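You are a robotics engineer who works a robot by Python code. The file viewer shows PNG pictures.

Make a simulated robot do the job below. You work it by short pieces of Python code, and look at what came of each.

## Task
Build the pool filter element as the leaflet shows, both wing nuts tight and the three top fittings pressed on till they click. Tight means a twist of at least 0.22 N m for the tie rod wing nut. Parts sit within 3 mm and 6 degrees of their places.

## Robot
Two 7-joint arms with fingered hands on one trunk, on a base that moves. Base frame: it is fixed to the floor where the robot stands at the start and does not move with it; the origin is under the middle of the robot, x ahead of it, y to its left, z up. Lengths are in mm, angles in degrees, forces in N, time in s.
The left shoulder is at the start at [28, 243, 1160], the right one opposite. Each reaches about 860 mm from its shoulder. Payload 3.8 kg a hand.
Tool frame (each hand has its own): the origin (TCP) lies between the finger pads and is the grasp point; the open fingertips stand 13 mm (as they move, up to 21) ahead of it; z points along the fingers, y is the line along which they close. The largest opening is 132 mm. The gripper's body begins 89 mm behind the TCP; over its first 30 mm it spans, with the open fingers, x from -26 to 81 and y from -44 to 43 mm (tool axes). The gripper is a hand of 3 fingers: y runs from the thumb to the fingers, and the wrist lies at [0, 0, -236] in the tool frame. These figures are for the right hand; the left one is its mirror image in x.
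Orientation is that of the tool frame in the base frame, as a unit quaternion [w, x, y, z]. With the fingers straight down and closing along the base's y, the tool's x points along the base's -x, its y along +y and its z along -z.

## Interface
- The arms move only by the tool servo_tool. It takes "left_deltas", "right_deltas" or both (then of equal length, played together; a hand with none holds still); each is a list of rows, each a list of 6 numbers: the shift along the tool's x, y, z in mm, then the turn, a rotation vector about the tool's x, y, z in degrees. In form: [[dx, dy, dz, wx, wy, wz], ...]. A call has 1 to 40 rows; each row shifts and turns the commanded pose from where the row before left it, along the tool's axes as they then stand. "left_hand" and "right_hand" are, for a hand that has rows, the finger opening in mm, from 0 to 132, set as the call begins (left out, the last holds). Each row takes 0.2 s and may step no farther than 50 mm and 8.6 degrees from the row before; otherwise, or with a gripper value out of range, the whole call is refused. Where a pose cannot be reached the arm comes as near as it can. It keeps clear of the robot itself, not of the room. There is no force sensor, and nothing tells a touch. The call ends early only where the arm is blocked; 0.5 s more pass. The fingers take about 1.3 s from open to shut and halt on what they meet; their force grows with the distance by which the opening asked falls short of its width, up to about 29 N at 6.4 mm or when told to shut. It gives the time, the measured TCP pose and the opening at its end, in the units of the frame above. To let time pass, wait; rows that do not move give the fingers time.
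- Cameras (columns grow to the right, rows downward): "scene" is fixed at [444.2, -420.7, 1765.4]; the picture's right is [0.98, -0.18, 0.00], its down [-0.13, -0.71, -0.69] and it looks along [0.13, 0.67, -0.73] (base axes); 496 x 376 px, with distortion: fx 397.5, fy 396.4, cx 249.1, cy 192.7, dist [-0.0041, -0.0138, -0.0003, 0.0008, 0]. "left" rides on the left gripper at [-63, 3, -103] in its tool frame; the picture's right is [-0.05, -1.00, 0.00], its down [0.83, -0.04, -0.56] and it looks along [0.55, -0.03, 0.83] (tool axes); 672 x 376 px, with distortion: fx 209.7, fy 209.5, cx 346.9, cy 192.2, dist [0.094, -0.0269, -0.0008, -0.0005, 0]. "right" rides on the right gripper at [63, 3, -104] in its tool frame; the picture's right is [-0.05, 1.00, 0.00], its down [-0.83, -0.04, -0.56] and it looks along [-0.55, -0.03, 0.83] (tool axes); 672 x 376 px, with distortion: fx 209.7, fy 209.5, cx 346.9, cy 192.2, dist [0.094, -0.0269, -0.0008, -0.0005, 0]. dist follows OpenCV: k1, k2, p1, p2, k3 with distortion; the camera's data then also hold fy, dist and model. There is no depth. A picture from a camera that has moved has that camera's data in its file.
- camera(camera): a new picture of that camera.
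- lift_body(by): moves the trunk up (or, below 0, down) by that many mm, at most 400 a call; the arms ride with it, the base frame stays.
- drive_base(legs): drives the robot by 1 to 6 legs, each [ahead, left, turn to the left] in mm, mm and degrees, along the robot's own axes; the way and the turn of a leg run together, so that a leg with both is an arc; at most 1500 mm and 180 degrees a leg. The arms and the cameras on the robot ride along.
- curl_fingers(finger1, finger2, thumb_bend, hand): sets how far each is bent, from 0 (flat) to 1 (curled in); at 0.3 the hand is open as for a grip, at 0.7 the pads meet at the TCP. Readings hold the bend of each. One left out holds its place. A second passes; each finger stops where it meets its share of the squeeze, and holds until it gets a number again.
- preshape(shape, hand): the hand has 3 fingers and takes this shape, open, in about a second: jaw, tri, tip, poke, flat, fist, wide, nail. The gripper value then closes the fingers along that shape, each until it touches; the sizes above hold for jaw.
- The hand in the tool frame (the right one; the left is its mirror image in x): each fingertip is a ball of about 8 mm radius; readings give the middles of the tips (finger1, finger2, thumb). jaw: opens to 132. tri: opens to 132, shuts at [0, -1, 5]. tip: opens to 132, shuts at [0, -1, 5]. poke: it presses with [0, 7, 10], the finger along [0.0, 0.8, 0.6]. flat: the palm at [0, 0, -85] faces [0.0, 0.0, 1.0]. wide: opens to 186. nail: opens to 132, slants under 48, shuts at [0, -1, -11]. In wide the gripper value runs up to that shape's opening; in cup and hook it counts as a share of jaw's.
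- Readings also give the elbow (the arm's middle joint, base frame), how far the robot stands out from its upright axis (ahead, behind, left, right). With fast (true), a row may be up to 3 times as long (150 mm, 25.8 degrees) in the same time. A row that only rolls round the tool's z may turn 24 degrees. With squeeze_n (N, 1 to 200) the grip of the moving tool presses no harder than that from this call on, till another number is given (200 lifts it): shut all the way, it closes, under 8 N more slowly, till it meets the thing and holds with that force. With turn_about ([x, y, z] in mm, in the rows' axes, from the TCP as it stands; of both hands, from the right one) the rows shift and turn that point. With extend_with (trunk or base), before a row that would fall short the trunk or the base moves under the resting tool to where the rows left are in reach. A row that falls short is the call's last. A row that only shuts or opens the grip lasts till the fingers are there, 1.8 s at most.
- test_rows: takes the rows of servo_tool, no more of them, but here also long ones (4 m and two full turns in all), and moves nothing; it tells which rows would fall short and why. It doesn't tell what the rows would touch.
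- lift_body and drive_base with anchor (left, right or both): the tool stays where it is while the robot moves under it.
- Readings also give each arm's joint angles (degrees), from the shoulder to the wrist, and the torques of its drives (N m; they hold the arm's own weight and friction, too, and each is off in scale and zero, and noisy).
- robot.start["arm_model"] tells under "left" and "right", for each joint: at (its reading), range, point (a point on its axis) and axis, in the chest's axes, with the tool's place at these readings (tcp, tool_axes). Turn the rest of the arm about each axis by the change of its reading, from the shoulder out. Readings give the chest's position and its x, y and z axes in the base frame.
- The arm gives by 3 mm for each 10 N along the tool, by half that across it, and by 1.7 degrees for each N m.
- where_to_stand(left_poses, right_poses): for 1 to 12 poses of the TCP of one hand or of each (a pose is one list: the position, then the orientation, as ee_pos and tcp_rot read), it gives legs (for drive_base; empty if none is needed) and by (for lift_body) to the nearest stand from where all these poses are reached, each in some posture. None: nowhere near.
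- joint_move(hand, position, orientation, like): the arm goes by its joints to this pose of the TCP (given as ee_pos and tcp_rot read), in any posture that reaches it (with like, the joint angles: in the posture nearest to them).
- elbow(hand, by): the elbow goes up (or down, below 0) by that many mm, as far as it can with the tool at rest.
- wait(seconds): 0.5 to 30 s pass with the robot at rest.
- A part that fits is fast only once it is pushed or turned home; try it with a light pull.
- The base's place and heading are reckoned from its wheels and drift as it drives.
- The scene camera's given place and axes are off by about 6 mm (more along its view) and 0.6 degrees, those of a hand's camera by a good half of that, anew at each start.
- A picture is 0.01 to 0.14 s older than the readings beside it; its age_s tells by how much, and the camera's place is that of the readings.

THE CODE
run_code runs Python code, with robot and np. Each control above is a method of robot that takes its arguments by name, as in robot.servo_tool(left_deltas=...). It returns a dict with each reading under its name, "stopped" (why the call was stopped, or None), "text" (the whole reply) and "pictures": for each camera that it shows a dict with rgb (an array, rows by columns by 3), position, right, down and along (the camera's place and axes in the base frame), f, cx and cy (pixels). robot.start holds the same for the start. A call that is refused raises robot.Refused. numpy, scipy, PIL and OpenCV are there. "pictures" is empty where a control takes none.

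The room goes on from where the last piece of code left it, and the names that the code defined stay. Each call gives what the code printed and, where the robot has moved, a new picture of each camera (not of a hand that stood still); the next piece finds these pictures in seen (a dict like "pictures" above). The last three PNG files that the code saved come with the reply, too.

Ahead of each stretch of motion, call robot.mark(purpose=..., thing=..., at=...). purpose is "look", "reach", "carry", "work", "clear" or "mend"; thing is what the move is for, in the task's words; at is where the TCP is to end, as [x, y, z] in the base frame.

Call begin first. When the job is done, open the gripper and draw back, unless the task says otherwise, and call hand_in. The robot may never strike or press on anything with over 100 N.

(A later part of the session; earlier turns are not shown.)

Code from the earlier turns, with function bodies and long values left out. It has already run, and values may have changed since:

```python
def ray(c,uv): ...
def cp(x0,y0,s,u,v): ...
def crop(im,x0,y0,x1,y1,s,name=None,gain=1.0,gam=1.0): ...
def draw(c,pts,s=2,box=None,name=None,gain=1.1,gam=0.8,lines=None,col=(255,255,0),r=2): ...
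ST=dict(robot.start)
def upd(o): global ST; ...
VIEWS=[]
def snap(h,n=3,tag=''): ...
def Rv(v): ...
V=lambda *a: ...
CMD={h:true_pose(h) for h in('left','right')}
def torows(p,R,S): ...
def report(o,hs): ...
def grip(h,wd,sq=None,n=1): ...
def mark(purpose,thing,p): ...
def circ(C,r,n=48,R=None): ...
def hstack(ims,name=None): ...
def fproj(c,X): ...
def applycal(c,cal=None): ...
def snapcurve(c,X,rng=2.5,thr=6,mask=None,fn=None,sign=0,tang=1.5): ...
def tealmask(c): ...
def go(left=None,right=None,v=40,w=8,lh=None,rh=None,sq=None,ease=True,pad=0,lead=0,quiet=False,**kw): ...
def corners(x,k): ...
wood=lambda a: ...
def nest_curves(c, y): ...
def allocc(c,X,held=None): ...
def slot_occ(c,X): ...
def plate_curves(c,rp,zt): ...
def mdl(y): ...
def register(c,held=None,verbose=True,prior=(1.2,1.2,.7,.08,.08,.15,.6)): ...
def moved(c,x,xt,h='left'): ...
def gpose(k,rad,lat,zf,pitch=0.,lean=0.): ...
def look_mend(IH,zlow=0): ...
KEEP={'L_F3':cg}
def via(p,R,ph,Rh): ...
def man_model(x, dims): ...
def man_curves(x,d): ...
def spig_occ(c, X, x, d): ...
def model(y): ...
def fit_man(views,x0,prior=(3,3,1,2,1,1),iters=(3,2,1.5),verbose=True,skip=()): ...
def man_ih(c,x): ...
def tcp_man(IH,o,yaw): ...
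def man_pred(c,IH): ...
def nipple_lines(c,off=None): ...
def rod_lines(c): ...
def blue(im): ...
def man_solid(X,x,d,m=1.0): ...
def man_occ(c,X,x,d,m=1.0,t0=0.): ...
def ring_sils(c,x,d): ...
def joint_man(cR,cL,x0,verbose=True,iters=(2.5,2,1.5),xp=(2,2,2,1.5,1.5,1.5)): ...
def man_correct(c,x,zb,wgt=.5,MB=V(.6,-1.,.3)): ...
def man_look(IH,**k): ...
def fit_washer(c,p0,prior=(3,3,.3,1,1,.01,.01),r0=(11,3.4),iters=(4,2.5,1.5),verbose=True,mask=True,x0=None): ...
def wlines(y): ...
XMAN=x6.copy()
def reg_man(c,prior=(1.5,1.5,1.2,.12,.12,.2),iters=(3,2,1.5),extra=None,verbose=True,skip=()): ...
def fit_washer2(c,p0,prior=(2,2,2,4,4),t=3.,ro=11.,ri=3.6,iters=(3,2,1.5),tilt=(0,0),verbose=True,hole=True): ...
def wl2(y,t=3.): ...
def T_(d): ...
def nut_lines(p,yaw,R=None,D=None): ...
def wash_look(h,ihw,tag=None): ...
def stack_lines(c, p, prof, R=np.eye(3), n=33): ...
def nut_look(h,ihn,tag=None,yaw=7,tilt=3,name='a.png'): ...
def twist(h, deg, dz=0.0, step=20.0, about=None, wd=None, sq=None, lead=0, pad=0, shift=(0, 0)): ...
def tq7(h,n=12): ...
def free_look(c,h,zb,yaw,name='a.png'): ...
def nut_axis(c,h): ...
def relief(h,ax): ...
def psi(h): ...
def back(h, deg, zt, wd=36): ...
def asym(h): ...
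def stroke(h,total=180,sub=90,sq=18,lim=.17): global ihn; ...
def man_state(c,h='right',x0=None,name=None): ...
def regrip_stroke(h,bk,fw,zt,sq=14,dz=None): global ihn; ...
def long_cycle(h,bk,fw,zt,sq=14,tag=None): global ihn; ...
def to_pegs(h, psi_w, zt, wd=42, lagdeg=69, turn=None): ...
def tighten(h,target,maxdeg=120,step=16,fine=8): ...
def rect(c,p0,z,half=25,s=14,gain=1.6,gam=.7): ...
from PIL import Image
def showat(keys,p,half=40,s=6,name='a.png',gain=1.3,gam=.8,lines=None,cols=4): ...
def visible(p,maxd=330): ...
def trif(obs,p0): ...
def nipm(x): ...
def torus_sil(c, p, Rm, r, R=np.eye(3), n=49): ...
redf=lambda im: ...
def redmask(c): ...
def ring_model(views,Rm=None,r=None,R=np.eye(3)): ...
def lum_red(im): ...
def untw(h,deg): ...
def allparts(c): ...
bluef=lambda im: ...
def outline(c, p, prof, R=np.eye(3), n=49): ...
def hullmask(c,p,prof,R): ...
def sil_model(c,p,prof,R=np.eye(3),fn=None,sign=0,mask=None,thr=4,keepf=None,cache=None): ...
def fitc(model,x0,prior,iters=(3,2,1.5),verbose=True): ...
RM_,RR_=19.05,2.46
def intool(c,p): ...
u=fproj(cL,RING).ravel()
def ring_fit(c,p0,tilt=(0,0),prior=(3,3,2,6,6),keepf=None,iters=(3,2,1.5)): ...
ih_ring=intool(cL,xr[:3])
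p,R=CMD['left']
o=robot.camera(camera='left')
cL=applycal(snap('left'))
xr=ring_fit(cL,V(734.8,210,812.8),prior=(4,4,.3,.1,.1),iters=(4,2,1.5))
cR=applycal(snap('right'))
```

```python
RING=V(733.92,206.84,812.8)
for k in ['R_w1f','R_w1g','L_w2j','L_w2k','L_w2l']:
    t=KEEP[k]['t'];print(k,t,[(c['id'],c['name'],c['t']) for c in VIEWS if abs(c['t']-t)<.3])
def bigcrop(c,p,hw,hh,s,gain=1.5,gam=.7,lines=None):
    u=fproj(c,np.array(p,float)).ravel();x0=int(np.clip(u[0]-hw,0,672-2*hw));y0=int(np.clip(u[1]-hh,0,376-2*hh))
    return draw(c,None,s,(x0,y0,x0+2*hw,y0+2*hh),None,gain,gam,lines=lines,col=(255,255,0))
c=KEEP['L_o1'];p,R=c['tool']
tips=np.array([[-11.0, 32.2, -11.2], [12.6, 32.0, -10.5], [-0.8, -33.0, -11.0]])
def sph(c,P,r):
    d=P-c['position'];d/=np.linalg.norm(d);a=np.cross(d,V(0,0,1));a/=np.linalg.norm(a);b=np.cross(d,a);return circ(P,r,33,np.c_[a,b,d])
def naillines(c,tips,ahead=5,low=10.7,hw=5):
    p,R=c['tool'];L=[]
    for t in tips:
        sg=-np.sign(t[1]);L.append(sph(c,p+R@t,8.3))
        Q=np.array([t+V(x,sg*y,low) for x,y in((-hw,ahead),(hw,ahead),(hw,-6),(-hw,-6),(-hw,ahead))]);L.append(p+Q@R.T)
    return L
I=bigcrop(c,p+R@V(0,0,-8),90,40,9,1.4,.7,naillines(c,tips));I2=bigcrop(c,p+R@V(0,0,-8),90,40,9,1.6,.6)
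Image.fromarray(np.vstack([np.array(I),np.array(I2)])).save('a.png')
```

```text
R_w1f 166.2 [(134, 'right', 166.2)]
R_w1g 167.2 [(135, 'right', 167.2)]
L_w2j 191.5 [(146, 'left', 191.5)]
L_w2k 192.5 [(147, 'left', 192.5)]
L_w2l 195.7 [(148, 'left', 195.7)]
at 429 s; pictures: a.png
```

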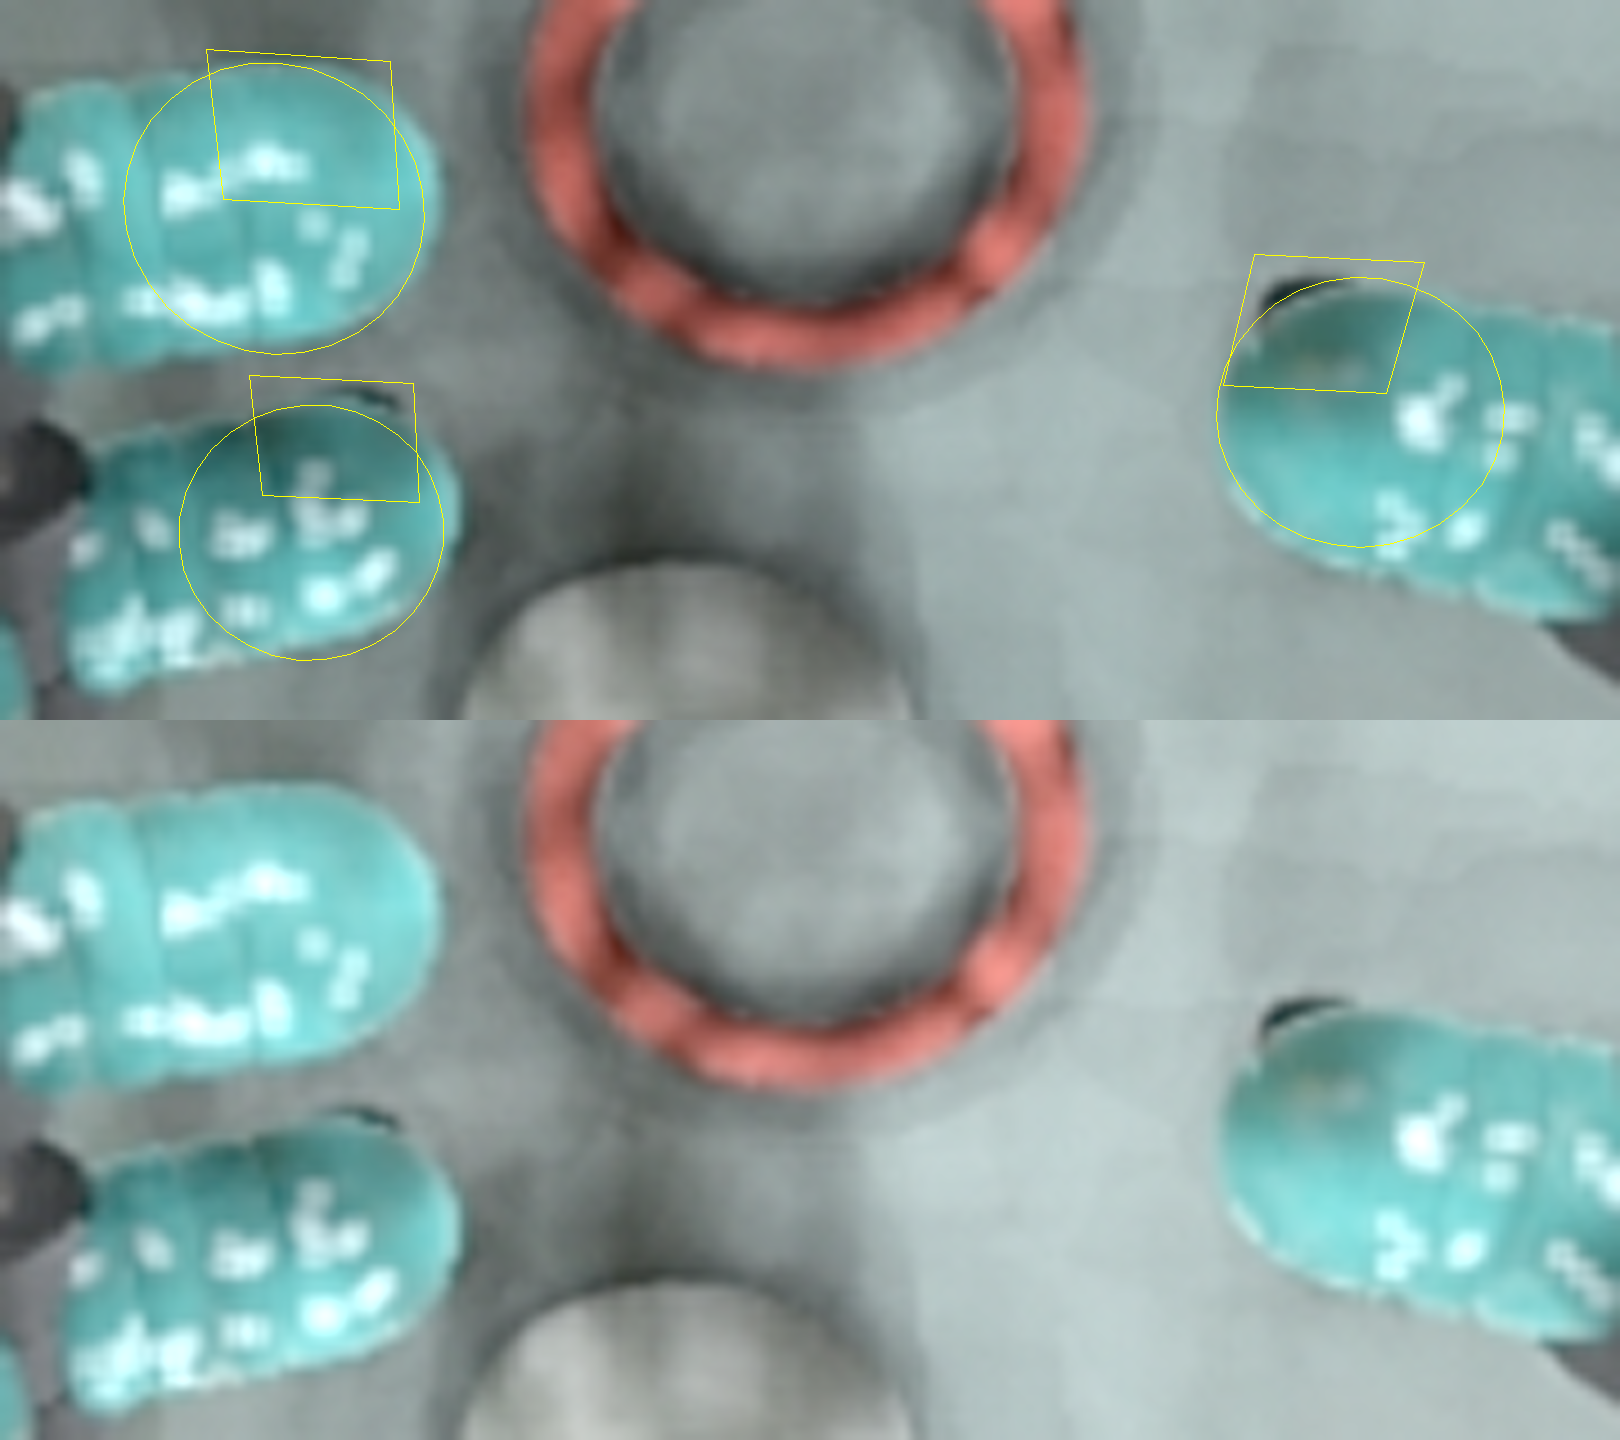

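```python
def tool_ray(c,uv):
    o,d=ray(c,np.array(uv,float));p,R=c['tool'];return (o-p)@R,d@R
def on_x(c,uv,x):
    o,d=tool_ray(c,uv);return o+d*(x-o[0])/d[0]
c=KEEP['L_o3'];p,R=c['tool']
I=bigcrop(c,p+R@V(0,0,-12),130,50,6,1.7,.6);u0=fproj(c,p+R@V(0,0,-12)).ravel();print(int(u0[0]-130),int(u0[1]-50))
c2=KEEP['L_o2'];I2=bigcrop(c2,c2['tool'][0]+c2['tool'][1]@V(0,0,-12),130,50,6,1.7,.6)
Image.fromarray(np.vstack([np.array(I),np.array(I2)])).save('a.png')
# jaw-shaped hands seen from the side by the other hand's camera
cand=[]
for c in VIEWS:
    if c['name'] in('left','right') and 'tool' in c:
        oth='left' if c['name']=='right' else 'right'
        cand.append((c['id'],c['name'],c['t']))
print(len(cand))
hstack([crop(KEEP['L_n2k']['rgb'],180,0,500,200,3,None,1.4,.7),crop(KEEP['R_n1s']['rgb'],180,160,500,360,3,None,1.4,.7)],'b.png')
```

```text
224 137
213
at 429 s; pictures: a.png, b.png
```

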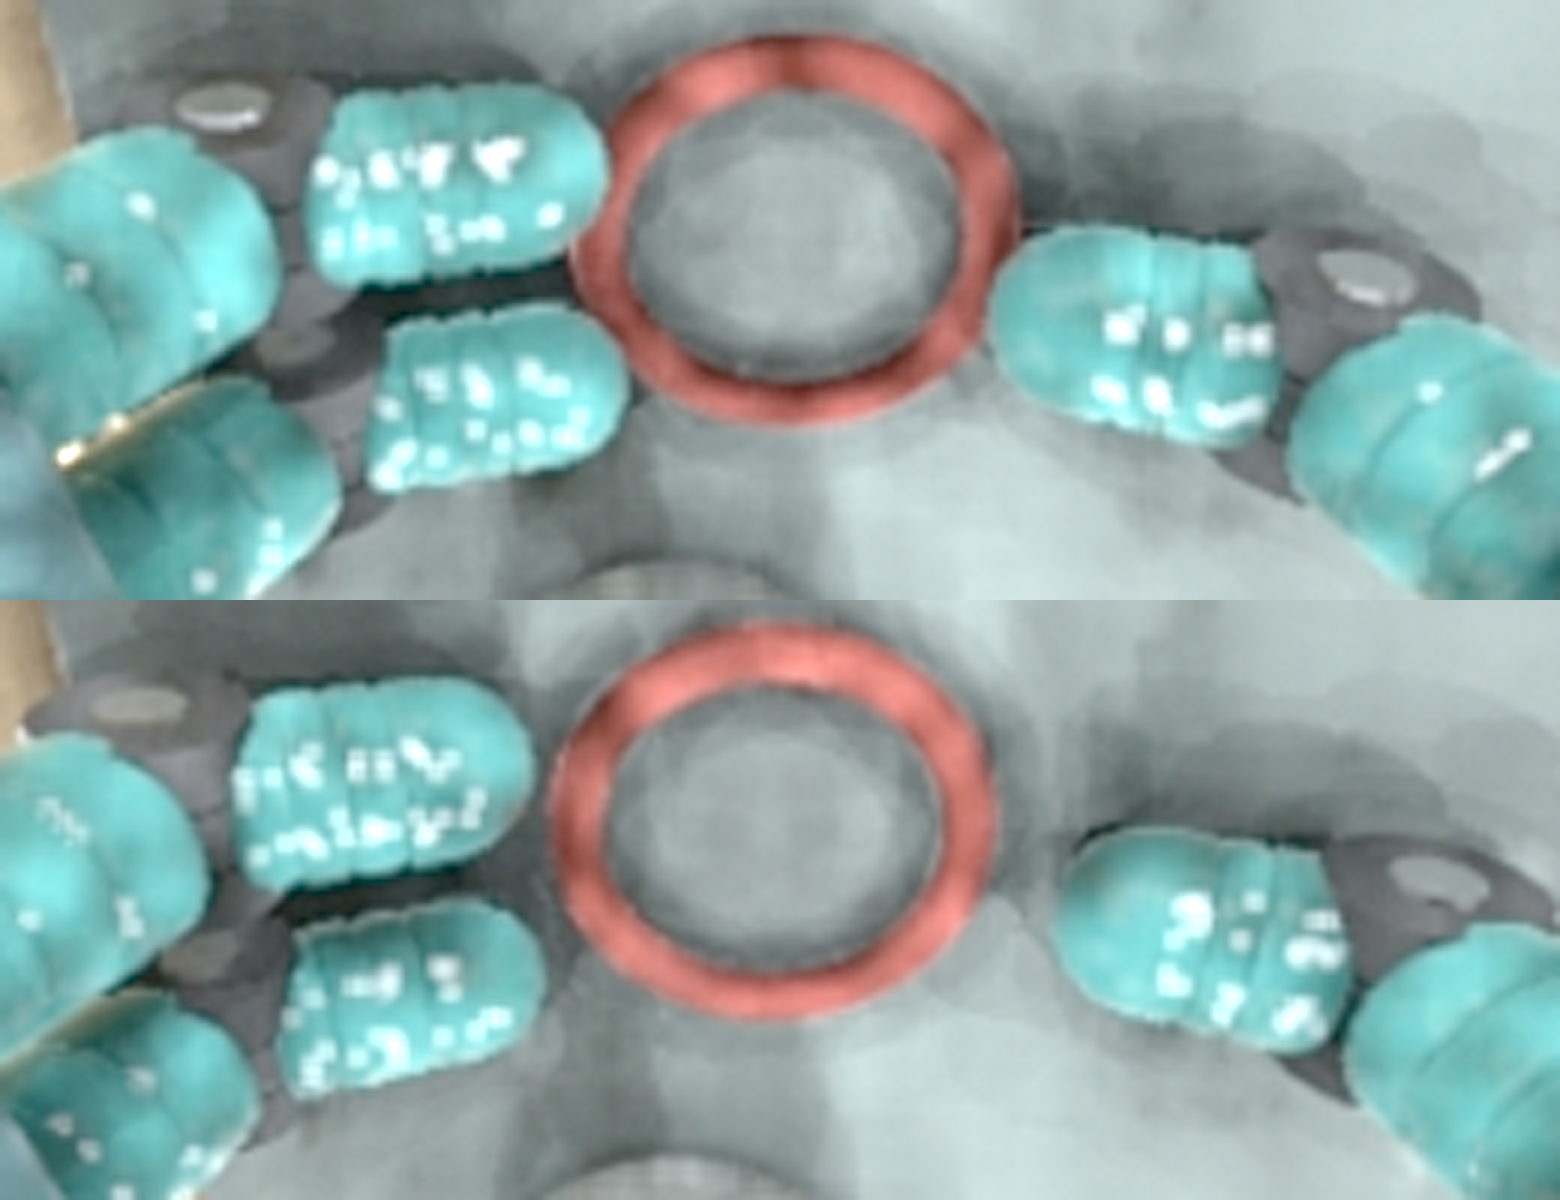

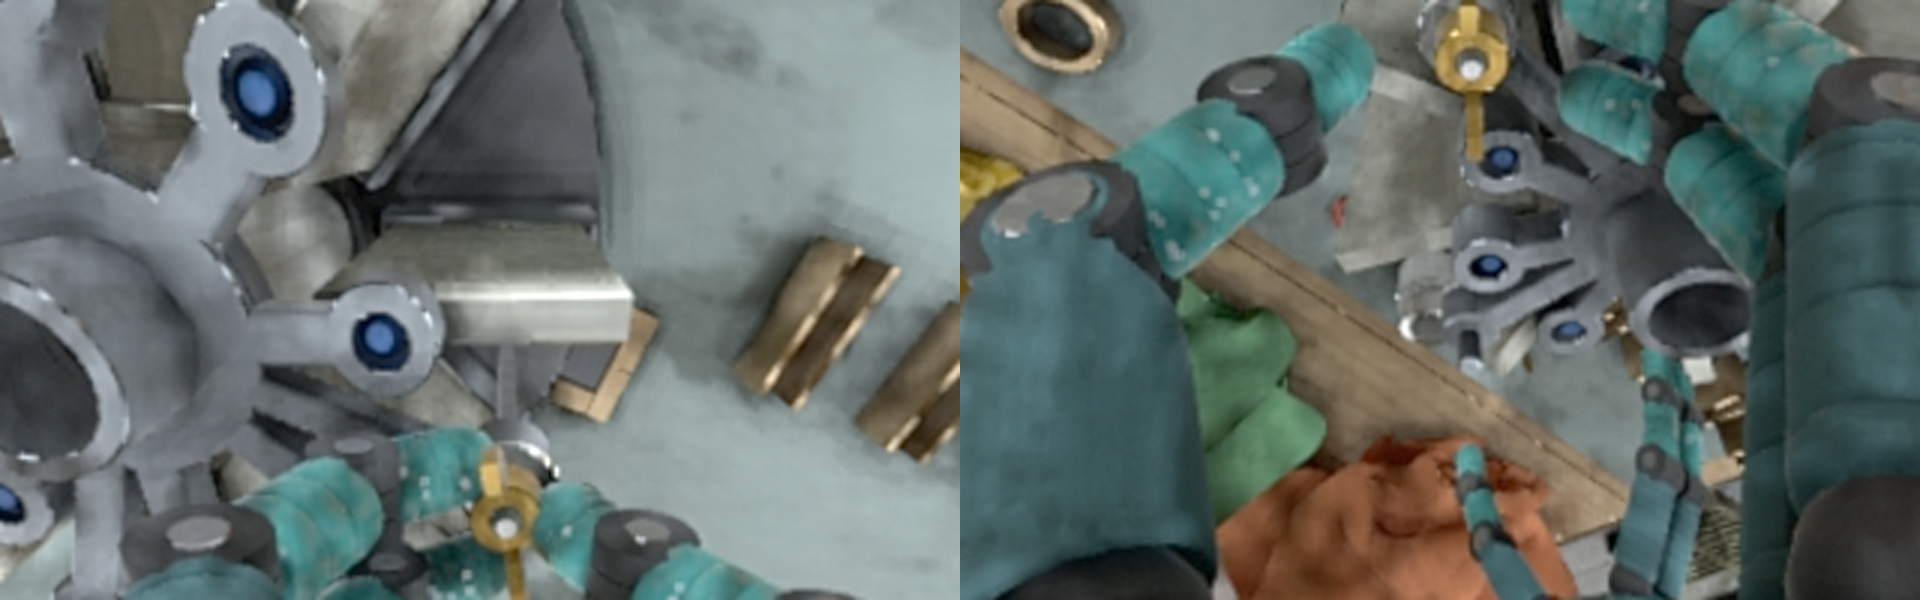

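```python
c=KEEP['L_o3'];c2=KEEP['L_o2']
for nm,cc,uv,x0 in [('near f closed',c,(222,105),-12),('far f closed',c,(295,345),12),('thumb closed',c,(1365,277),0),('near f open',c2,(137,705-600),-12),('far f open',c2,(205,955-600),12),('thumb open',c2,(1440,882-600),0)]:
    print(nm,[np.round(on_x(cc,cp(224,137,6,*uv),x0-w),1).tolist() for w in (8.5,9.5,10.5)])
for nm,cc,uv,x0 in [('near ball',c,(520,172),-12),('far ball',c,(548,385),12),('thumb ball',c,(1080,318),0)]:
    print(nm,np.round(on_x(cc,cp(224,137,6,*uv),x0),1))
# the washer grips, for comparison
for k in ['L_w2f','L_w2g','L_w2h','L_w2i','R_w1c','R_w1d','R_w1e']:
    c=KEEP[k];print(k,np.round(c['tool'][0],1),c['t'])
print(robot.start['text'][:3000])
```

```text
near f closed [[-20.5, 44.6, -19.9], [-21.5, 43.7, -22.1], [-22.5, 42.8, -24.2]]
far f closed [[3.5, 43.5, -16.9], [2.5, 43.0, -18.3], [1.5, 42.4, -19.7]]
thumb closed [[-8.5, -48.4, -16.3], [-9.5, -47.3, -18.0], [-10.5, -46.3, -19.7]]
near f open [[-20.5, 50.3, -20.9], [-21.5, 49.3, -23.0], [-22.5, 48.3, -25.1]]
far f open [[3.5, 50.4, -19.0], [2.5, 49.8, -20.4], [1.5, 49.1, -21.8]]
thumb open [[-8.5, -54.4, -16.5], [-9.5, -53.3, -18.3], [-10.5, -52.1, -20.0]]
near ball [-12.   24.  -11.4]
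far ball [12.  22.5 -9.6]
thumb ball [  0.  -27.2 -11.5]
L_w2f [476.  313.1 809.1] 185.0
L_w2g [475.  313.8 809.9] 186.9
L_w2h [479.7 315.3 810. ] 187.9
L_w2i [479.5 314.1 839.1] 189.2
R_w1c [ 667.3 -237.1  809.4] 160.2
R_w1d [ 667.3 -236.6  807.3] 162.0
R_w1e [ 666.4 -236.4  838.2] 163.3
time: 0.0
left_ee_pos: [330.1, 376.8, 1077.5]
left_tcp_rot: [0.0, -0.001, 1.0, 0.0]
left_grip_width: 132.0
left_shape: jaw
left_bend: [0.3, 0.3, 0.3]
left_fingertips: [[-12.1, 74.0, 4.9], [11.7, 74.3, 4.6], [0.2, -75.8, 4.6]]
left_joint angles: [20.4, 118.8, 5.3, 119.3, -59.4, 86.5, -56.0]
left_joint torques: [6.03, 10.28, 4.23, -2.87, -0.05, -0.02, 0.04]
left_elbow: [70.7, 522.3, 1316.9]
right_ee_pos: [370.6, 20.4, 1116.0]
right_tcp_rot: [-0.001, 0.0, 1.0, 0.0]
right_grip_width: 131.7
right_shape: jaw
right_bend: [0.3, 0.3, 0.3]
right_fingertips: [[11.6, 74.3, 4.6], [-12.6, 73.6, 5.3], [0.3, -74.9, 3.7]]
right_joint angles: [111.2, 34.0, -56.1, 99.1, 105.5, -107.1, 3.3]
right_joint torques: [13.65, 5.03, 6.66, -1.96, 0.06, -0.13, 0.02]
right_elbow: [360.6, -261.4, 1256.7]
trunk travel left (down, up): [-459.0, 22.0]
robot x, y, heading: [1.5, -0.9, -0.1]
stands out: [439.0, 280.0, 601.0, 324.0]
chest position: [2.0, -0.0, 1164.7]
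chest axes: [[0.9746, 0.0, -0.2242], [0.0, 1.0, 0.0], [0.2242, 0.0, 0.9746]]
at 429 s; pictures: none, as the robot has not moved
```

```python
tg=V(732.7,202.9,808.8)
mark('mend','O-ring',tg+V(.4,3.2,0))
p,R=CMD['left']
S=[(p+(V(tg[0],tg[1],p[2])-p)*.5,R),(V(tg[0],tg[1],p[2]-2),R),(V(tg[0],tg[1],p[2]-8),R),(V(tg[0],tg[1],tg[2]+9),R),(V(tg[0],tg[1],tg[2]+3),R),(tg,R)]
o=upd(robot.servo_tool(left_deltas=torows(p,R,S),left_hand=44));CMD['left']=S[-1];report(o,['left'])
cL=applycal(snap('left'));KEEP['L_o6']=cL
xr=ring_fit(cL,RING,prior=(4,4,3,.1,.1),iters=(4,2,1.5));print('ring in tool',intool(cL,xr[:3]))
draw(cL,None,6,(int(u[0])-110,int(u[1])-60,int(u[0])+110,int(u[1])+60),'a.png',1.3,.8,lines=torus_sil(cL,xr[:3],RM_,RR_),col=(0,255,0))
```

```text
left t=430.6 at [732.5 206.9 810.7] err [-0.2  4.   1.9] rot [0.33, -0.29, 0.36] read- [-2.1 -1.2 -1.8] w 43.0 tips [[-12.2, 28.2, -10.8], [12.1, 28.6, -10.7], [0.3, -30.0, -12.2]]
    j [96.6, 28.2, -93.9, 63.6, -83.4, 69.3, -125.4] tq [15.27, 4.47, 3.33, -0.5, -0.09, 0.02, 0.04] chest [ 177.2  155.3 1166.1]
[733.61, 208.02, 813.49, 0.01, -0.0] +- [0.11, 0.22, 0.39, 0.1, 0.1] 
ring in tool [ 1.2  1.1 -2.8]
at 431 s; pictures: scene, left, a.png
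```

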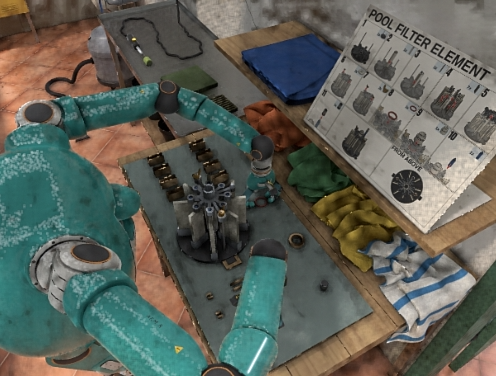

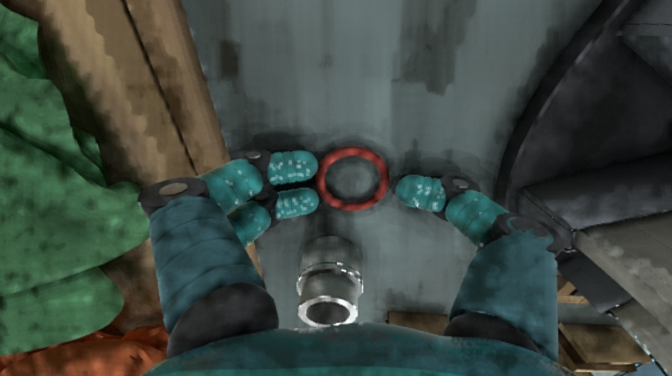

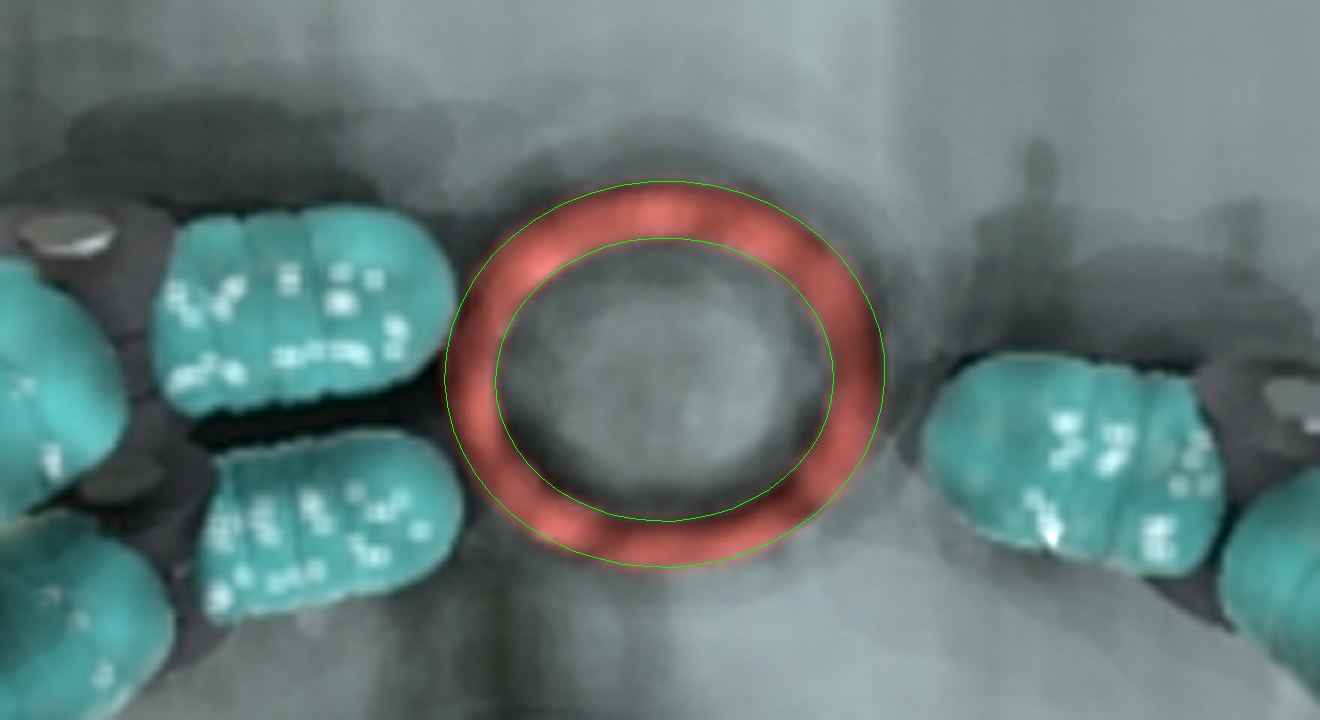

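```python
grip('left',0,sq=5,n=6)
cL=applycal(snap('left'));KEEP['L_o7']=cL
xr=ring_fit(cL,xr[:3]);print('ring in tool',intool(cL,xr[:3]));print(ST['left_bend'])
draw(cL,None,6,(int(u[0])-110,int(u[1])-60,int(u[0])+110,int(u[1])+60),'a.png',1.3,.8,lines=torus_sil(cL,xr[:3],RM_,RR_,Rv(V(xr[3],xr[4],0))),col=(0,255,0))
```

```text
left t=432.1 at [733.1 207.  810.3] err [0.4 4.1 1.5] rot [0.31, -0.34, 0.37] read- [-2.2 -1.2 -1.7] w 35.6 tips [[-12.0, 25.7, -11.8], [12.2, 25.0, -11.0], [0.1, -27.1, -13.1]]
    j [96.6, 28.3, -93.9, 63.6, -83.5, 69.2, -125.4] tq [15.79, 4.99, 3.32, 0.05, 0.1, 0.11, 0.01] chest [ 177.6  155.4 1166. ]
[732.53, 208.58, 813.02, 1.17, -1.16] +- [0.13, 0.36, 0.69, 0.93, 0.96] 
ring in tool [ 1.6 -0.5 -2.7]
[0.64, 0.65, 0.46]
at 432 s; pictures: scene, left, a.png
```

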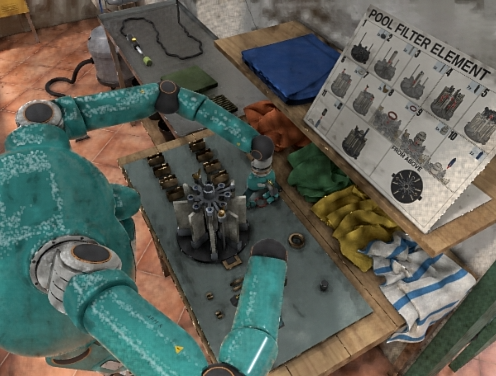

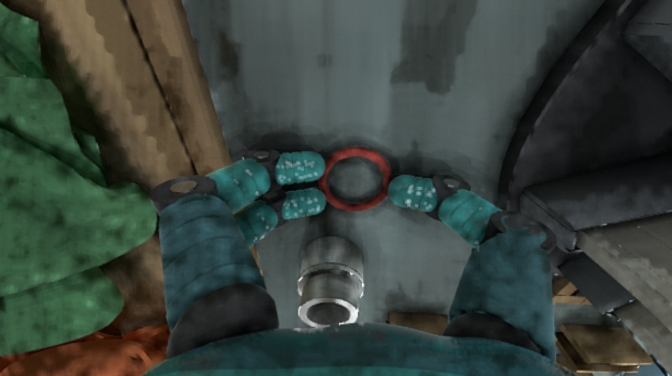

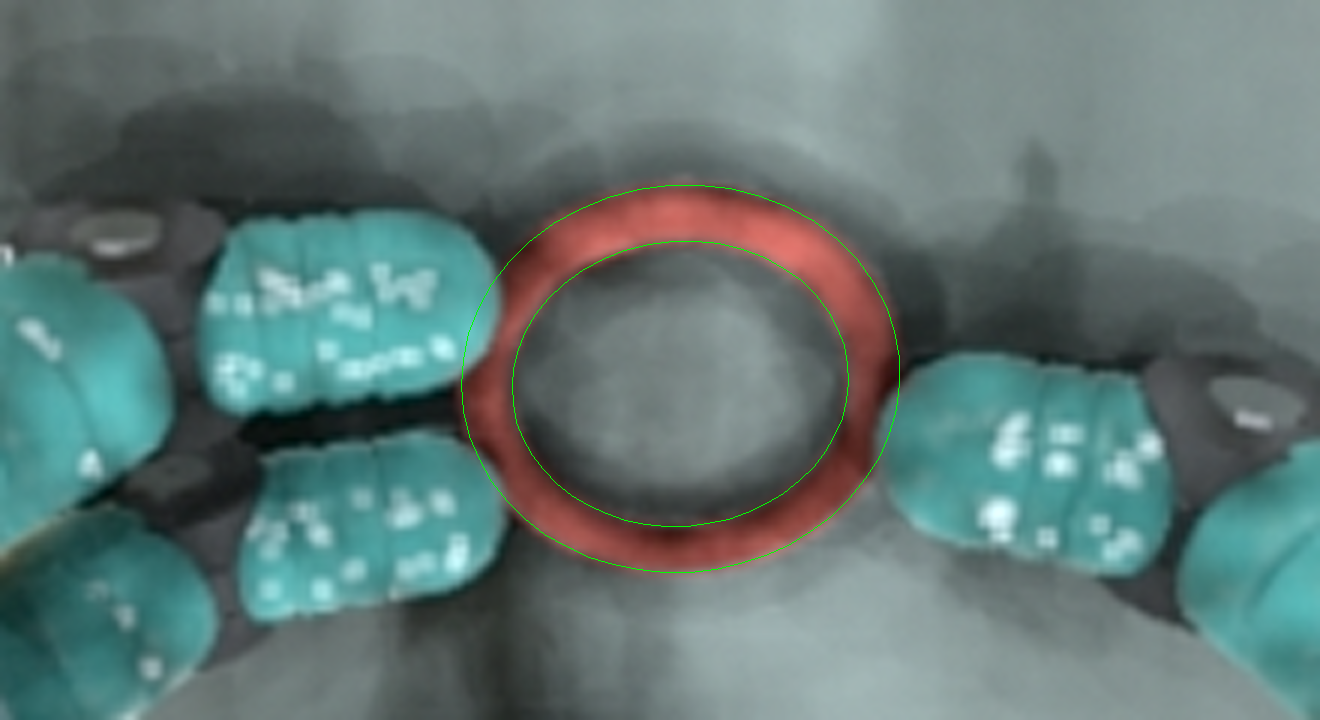

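```python
ih_ring=intool(cL,xr[:3])
mark('carry','O-ring',V(XMAN[0],XMAN[1],978))
p,R=CMD['left']
go(left=[(p+V(0,0,9),R)],v=4.5,ease=False)
def ring_now(tag,x0=None):
    c=applycal(snap('left'));KEEP[tag]=c
    x=ring_fit(c,c['tool'][0]+c['tool'][1]@ih_ring,iters=(4,2,1.5));print(tag,'ring in tool',intool(c,x[:3]),'tilt',np.round(x[3:],1))
    return c,x
cL,xr=ring_now('L_o8')
I1=draw(cL,None,6,(int(u[0])-110,int(u[1])-55,int(u[0])+110,int(u[1])+55),None,1.3,.8,lines=torus_sil(cL,xr[:3],RM_,RR_,Rv(V(xr[3],xr[4],0))),col=(0,255,0))
I1.save('a.png')
```

```text
left t=432.7 at [734.1 206.2 816.6] err [ 1.4  3.3 -1.2] rot [0.29, -0.23, 0.36] read- [-1.5  0.5  0.4] w 34.5 tips [[-12.0, 25.7, -11.8], [12.2, 25.0, -11.0], [0.1, -27.4, -12.0]]
    j [97.2, 28.8, -93.7, 64.2, -83.2, 69.8, -125.3] tq [17.62, 5.18, 4.3, -0.83, 0.04, 0.13, -0.09] chest [ 177.7  155.4 1166. ]
[732.74, 207.9, 817.9, 0.34, -2.42] +- [0.13, 0.39, 0.74, 1.05, 0.96] 
L_o8 ring in tool [ 1.8 -1.3 -1.3] tilt [ 0.3 -2.4]
at 433 s; pictures: scene, left, a.png
```

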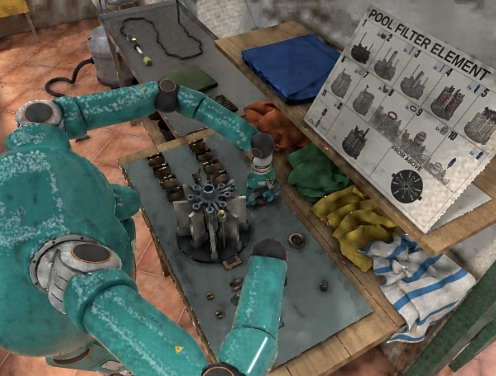

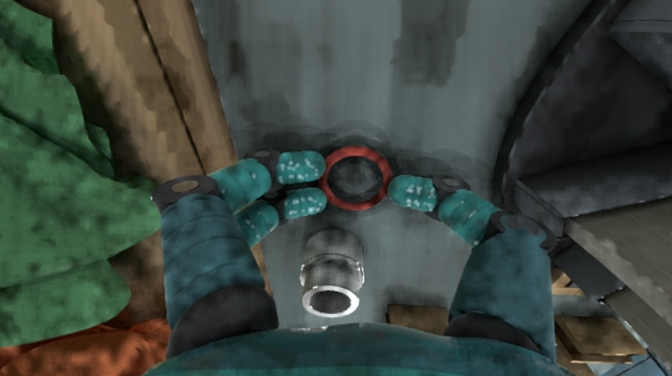

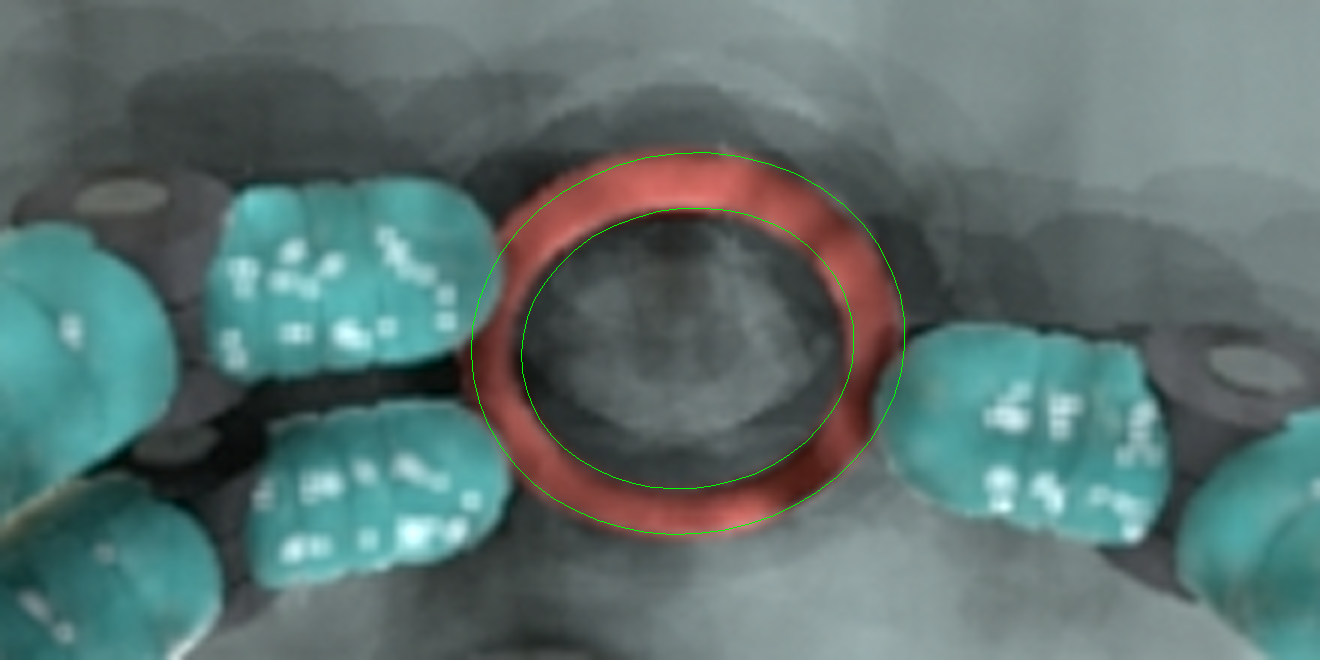

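```python
def lum_red(im): return (im[...,0]-(im[...,1]+im[...,2])/2)/(im.sum(-1)/3+25)*100
o=upd(robot.wait(seconds=1.5));print(ST['left_grip_width'],ST['left_fingertips'],ST['time'])
cL,xr=ring_now('L_o9')
for k in ['L_o2','L_o3','L_o6','L_o7','L_o8','L_o9']:
    c=KEEP[k];x=ring_fit(c,c['tool'][0]+c['tool'][1]@(ih_ring if k not in('L_o2','L_o6') else V(0,1.2,-2.8)),iters=(4,2,1.5));print(k,intool(c,x[:3]),np.round(x[3:],1))
b=(int(u[0])-60,int(u[1])-45,int(u[0])+60,int(u[1])+45)
A=[np.array(crop(KEEP[k]['rgb'],*b,6,None,1.3,.8)) for k in ['L_o3','L_o7','L_o8','L_o9']]
Image.fromarray(np.vstack([np.hstack(A[:2]),np.hstack(A[2:])])).save('a.png')
```

```text
34.4 [[-12.0, 25.7, -11.8], [12.2, 25.0, -11.0], [0.1, -27.4, -12.0]] 434.2
[733.22, 208.3, 816.69, 2.5, -0.29] +- [0.12, 0.37, 0.71, 1.11, 1.1] 
L_o9 ring in tool [ 2.2 -0.8 -0.4] tilt [ 2.5 -0.3]
[737.21, 209.34, 813.78, -0.14, -0.61] +- [0.08, 0.22, 0.43, 0.71, 0.73] 
L_o2 [-1.7  1.3 -2.8] [-0.1 -0.6]
[734.78, 210.27, 812.61, 1.48, -0.78] +- [0.1, 0.31, 0.61, 0.92, 0.86] 
L_o3 [-0.6 -0.9 -2.1] [ 1.5 -0.8]
[733.48, 208.7, 812.4, 1.12, -0.06] +- [0.1, 0.3, 0.56, 0.79, 0.9] 
L_o6 [ 1.8  1.  -1.7] [ 1.1 -0.1]
[732.62, 208.35, 813.56, 0.15, -1.09] +- [0.1, 0.31, 0.57, 0.79, 0.83] 
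L_o7 [ 1.4 -0.4 -3.2] [ 0.1 -1.1]
[733.39, 208.41, 817.61, 0.59, -0.44] +- [0.12, 0.41, 0.76, 1.02, 0.98] 
L_o8 [ 2.3 -0.7 -1. ] [ 0.6 -0.4]
[733.22, 208.3, 816.69, 2.5, -0.29] +- [0.12, 0.37, 0.71, 1.11, 1.1] 
L_o9 [ 2.2 -0.8 -0.4] [ 2.5 -0.3]
at 434 s; pictures: scene, a.png
```

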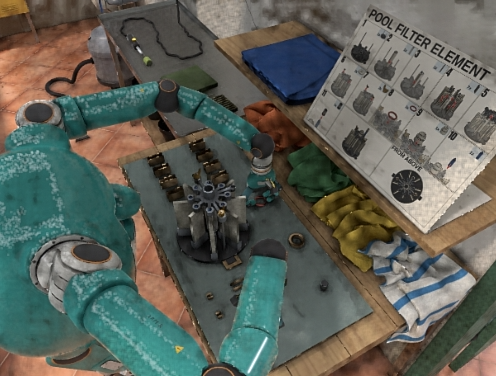

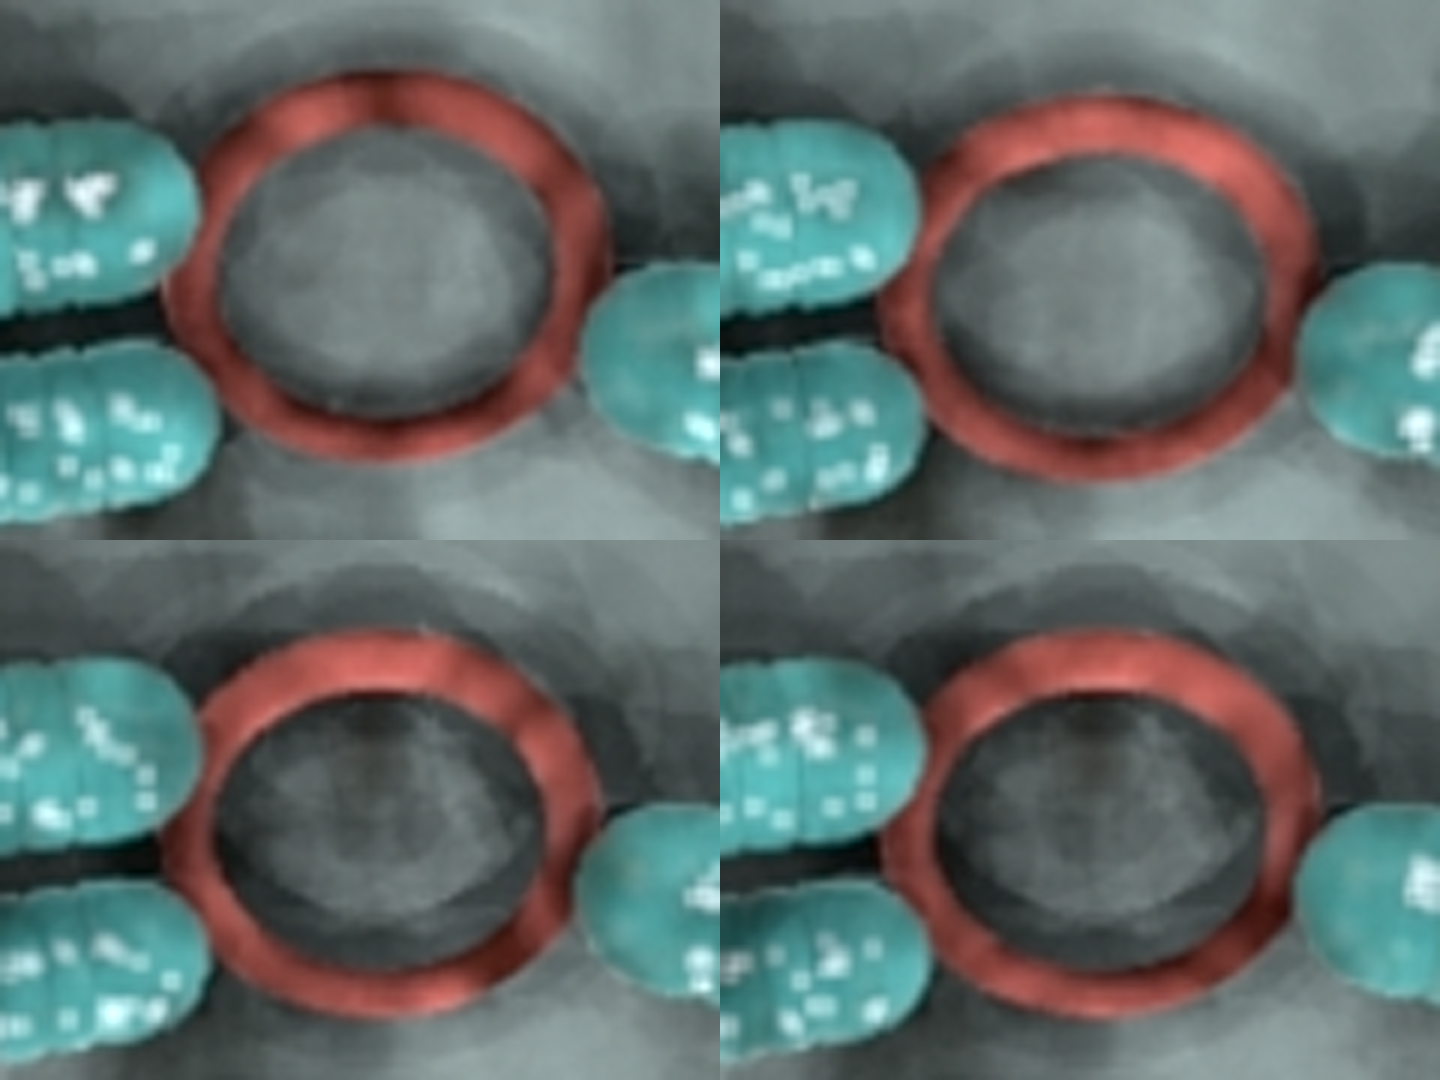

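```python
def ring_uv(c):
    # sub-pixel outline of the held ring, as radial offsets from a fixed curve in the picture
    c0=KEEP['L_o8'];out=[]
    for j,L in enumerate(torus_sil(c0,c0['tool'][0]+c0['tool'][1]@V(1.9,-.7,-1.6),RM_,RR_)):
        U=fproj(c0,L);cc=dict(c0);cc['rgb']=c['rgb']
        T=np.gradient(U,axis=0);N=np.c_[T[:,1],-T[:,0]];sg=1 if ((U-U.mean(0))*N).sum()>0 else -1;N=N/np.linalg.norm(N,axis=1)[:,None]*sg
        uv,idx=snapcurve(cc,L,2.5,5,tealmask(c),fn=lum_red,sign=(-sg if j==0 else sg),tang=.8)
        for q,i in zip(uv,idx): out.append((N[i][0],N[i][1],1.,(1. if j==0 else -1.),(q-U[i])@N[i]))
    A=np.array(out);x=np.linalg.lstsq(A[:,:4],A[:,4],rcond=None)[0];return np.round(x,2),len(A)
for k in ['L_o7','L_o8','L_o9']: print(k,ring_uv(KEEP[k]))
p,R=CMD['left']
go(left=[(p+V(0,0,30),R,15),(V(720,203,885),R)],v=12)
cL,xr=ring_now('L_o10');print(ring_uv(cL))
crop(cL['rgb'],*b,8,'a.png',1.3,.8)
```

```text
L_o7 (array([-0.4,  0.6,  0.4,  0.1]), 81)
L_o8 (array([-0.4, -0.1,  0.1,  0.5]), 79)
L_o9 (array([-0.2, -0.2,  0.1,  0.4]), 80)
left t=436.1 at [720.5 205.7 883.3] err [ 0.5  2.7 -1.7] rot [0.33, -0.27, 0.31] read- [-0.5  0.1 -2.2] w 33.7 tips [[-12.0, 25.7, -11.8], [11.4, 24.1, -10.7], [0.1, -27.6, -10.1]]
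    j [103.8, 34.1, -93.0, 72.9, -79.6, 73.6, -121.4] tq [17.73, 5.19, 4.8, -1.18, 0.09, 0.05, -0.03] chest [ 178.7  155.  1164.4]
[719.54, 205.92, 885.04, -2.4, -3.49] +- [0.12, 0.36, 0.66, 0.82, 0.87] 
L_o10 ring in tool [ 0.3 -0.9 -1.8] tilt [-2.4 -3.5]
(array([ 0.6, -2. , -0. , -0.1]), 59)
at 436 s; pictures: scene, left, a.png
```

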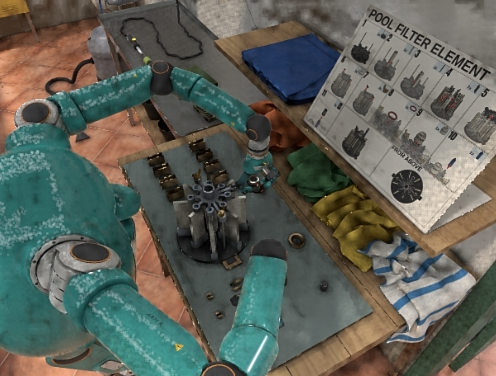

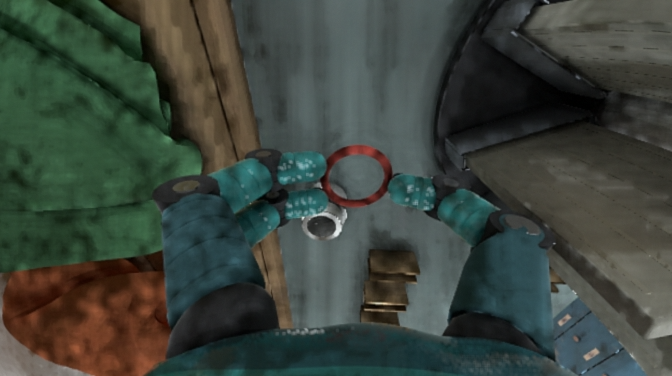

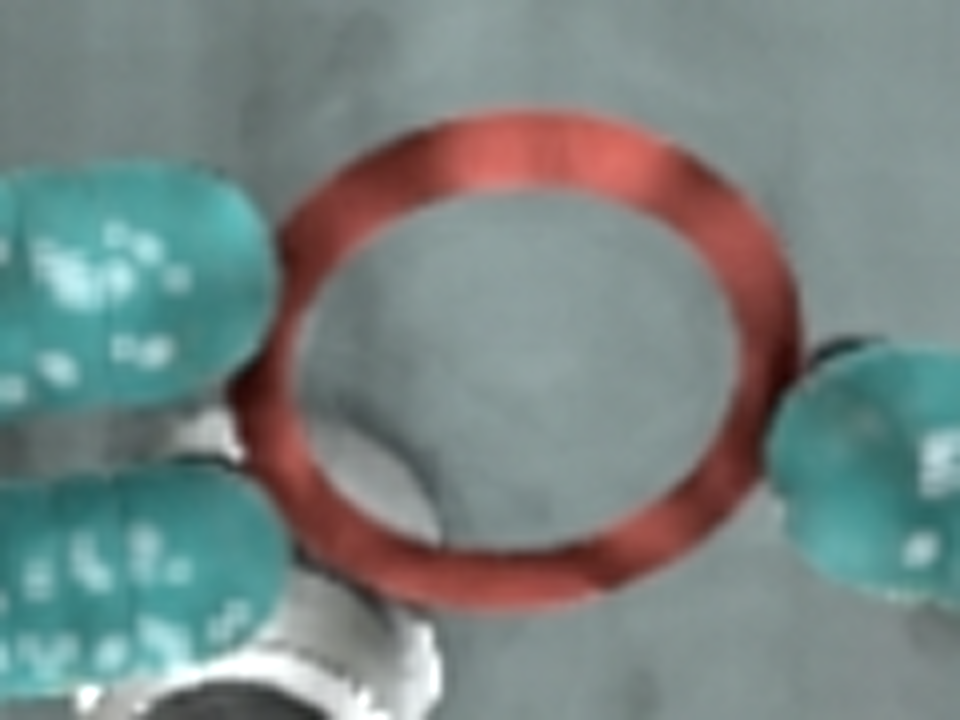

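```python
f_chroma=lum_red
f_mix=lambda im:-(im[...,1]+im[...,2]-im[...,0]*.9)
f_rg=lambda im:(im[...,0]-im[...,1])*1.0
KEEP['L_o10']=applycal(snap('left',n=6))
import io,contextlib
for nm,f in [('chroma',f_chroma),('mix',f_mix),('rg',f_rg)]:
    lum_red=f
    for k in ['L_o2','L_o3','L_o6','L_o7','L_o8','L_o9','L_o10']:
        c=KEEP[k]
        with contextlib.redirect_stdout(io.StringIO()):
            x=ring_fit(c,c['tool'][0]+c['tool'][1]@(V(1,-.6,-2.2) if k not in('L_o2','L_o6') else V(0,1.2,-2.8)),iters=(4,2,1.5))
        t=intool(c,x[:3]);n=Rv(V(x[3],x[4],0))[:,2]@c['tool'][1]
        zz=[t[2]-(n[0]*(a-t[0])+n[1]*(b_-t[1]))/n[2] for a,b_ in((-9,16),(9,16),(0,-20))]
        print(nm,k,t,np.round(x[3:],1),'z near,far,thumb',np.round(zz,1))
lum_red=f_chroma
```

```text
chroma L_o2 [-1.7  1.3 -2.8] [-0.1 -0.6] z near,far,thumb [-3.  -2.8 -2.6]
chroma L_o3 [-0.6 -0.9 -2. ] [ 1.5 -0.8] z near,far,thumb [-2.  -2.4 -1.8]
chroma L_o6 [ 1.8  1.  -1.7] [ 1.1 -0.1] z near,far,thumb [-1.5 -1.8 -1.8]
chroma L_o7 [ 1.4 -0.4 -3.2] [ 0.2 -1.1] z near,far,thumb [-3.4 -3.4 -2.9]
chroma L_o8 [ 2.3 -0.7 -0.9] [ 0.7 -0.4] z near,far,thumb [-0.9 -1.  -0.8]
chroma L_o9 [ 2.2 -0.8 -0.4] [ 2.6 -0.1] z near,far,thumb [ 0.1 -0.7 -0.3]
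chroma L_o10 [ 0.3 -0.9 -1.8] [-2.4 -3.5] z near,far,thumb [-3.2 -2.4 -0.8]
mix L_o2 [-1.6  1.4 -2.4] [0.7 0.2] z near,far,thumb [-2.3 -2.4 -2.6]
mix L_o3 [-0.9 -0.8 -2.5] [0.8 0.2] z near,far,thumb [-2.3 -2.5 -2.6]
mix L_o6 [ 1.9  0.9 -1.3] [1.7 0.8] z near,far,thumb [-0.7 -1.2 -1.6]
mix L_o7 [ 1.7 -0.5 -2.5] [ 1.3 -1.1] z near,far,thumb [-2.5 -2.9 -2.2]
mix L_o8 [ 3.  -1.1  1.2] [ 3.9 -0.2] z near,far,thumb [1.9 0.8 1.3]
mix L_o9 [ 2.8 -1.2  1. ] [ 3.2 -0.5] z near,far,thumb [1.5 0.6 1.2]
mix L_o10 [ 0.2 -0.9 -1.7] [-3.1 -3.5] z near,far,thumb [-3.2 -2.1 -0.6]
rg L_o2 [-1.7  1.4 -2.7] [0.4 0.1] z near,far,thumb [-2.6 -2.7 -2.9]
rg L_o3 [-0.8 -0.8 -2.7] [ 1.5 -0.4] z near,far,thumb [-2.6 -3.  -2.7]
rg L_o6 [ 1.4  1.2 -2.7] [0.8 0. ] z near,far,thumb [-2.6 -2.7 -2.8]
rg L_o7 [ 1.2 -0.3 -3.4] [ 0.6 -0.3] z near,far,thumb [-3.4 -3.5 -3.4]
rg L_o8 [ 1.4 -0.3 -2.2] [0.5 1. ] z near,far,thumb [-1.8 -1.8 -2.6]
rg L_o9 [ 1.2 -0.4 -2.4] [0.4 0.8] z near,far,thumb [-2.1 -2.2 -2.8]
rg L_o10 [ 0.7 -1.1 -0.9] [-2.1 -4. ] z near,far,thumb [-2.4 -1.6  0.3]
at 436 s; pictures: none, as the robot has not moved
```

```python
bb=(312,140,412,222)
A=[np.array(crop(KEEP[k]['rgb'],*bb,9,None,1.7,.7)) for k in ['L_o3','L_o7','L_o9','L_o10']]
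for a in A:
    a[::90,:]=(255,255,0);a[:,::90]=(255,255,0)
Image.fromarray(np.vstack([np.hstack(A[:2]),np.hstack(A[2:])])).save('a.png')
```

```text
at 436 s; pictures: a.png
```

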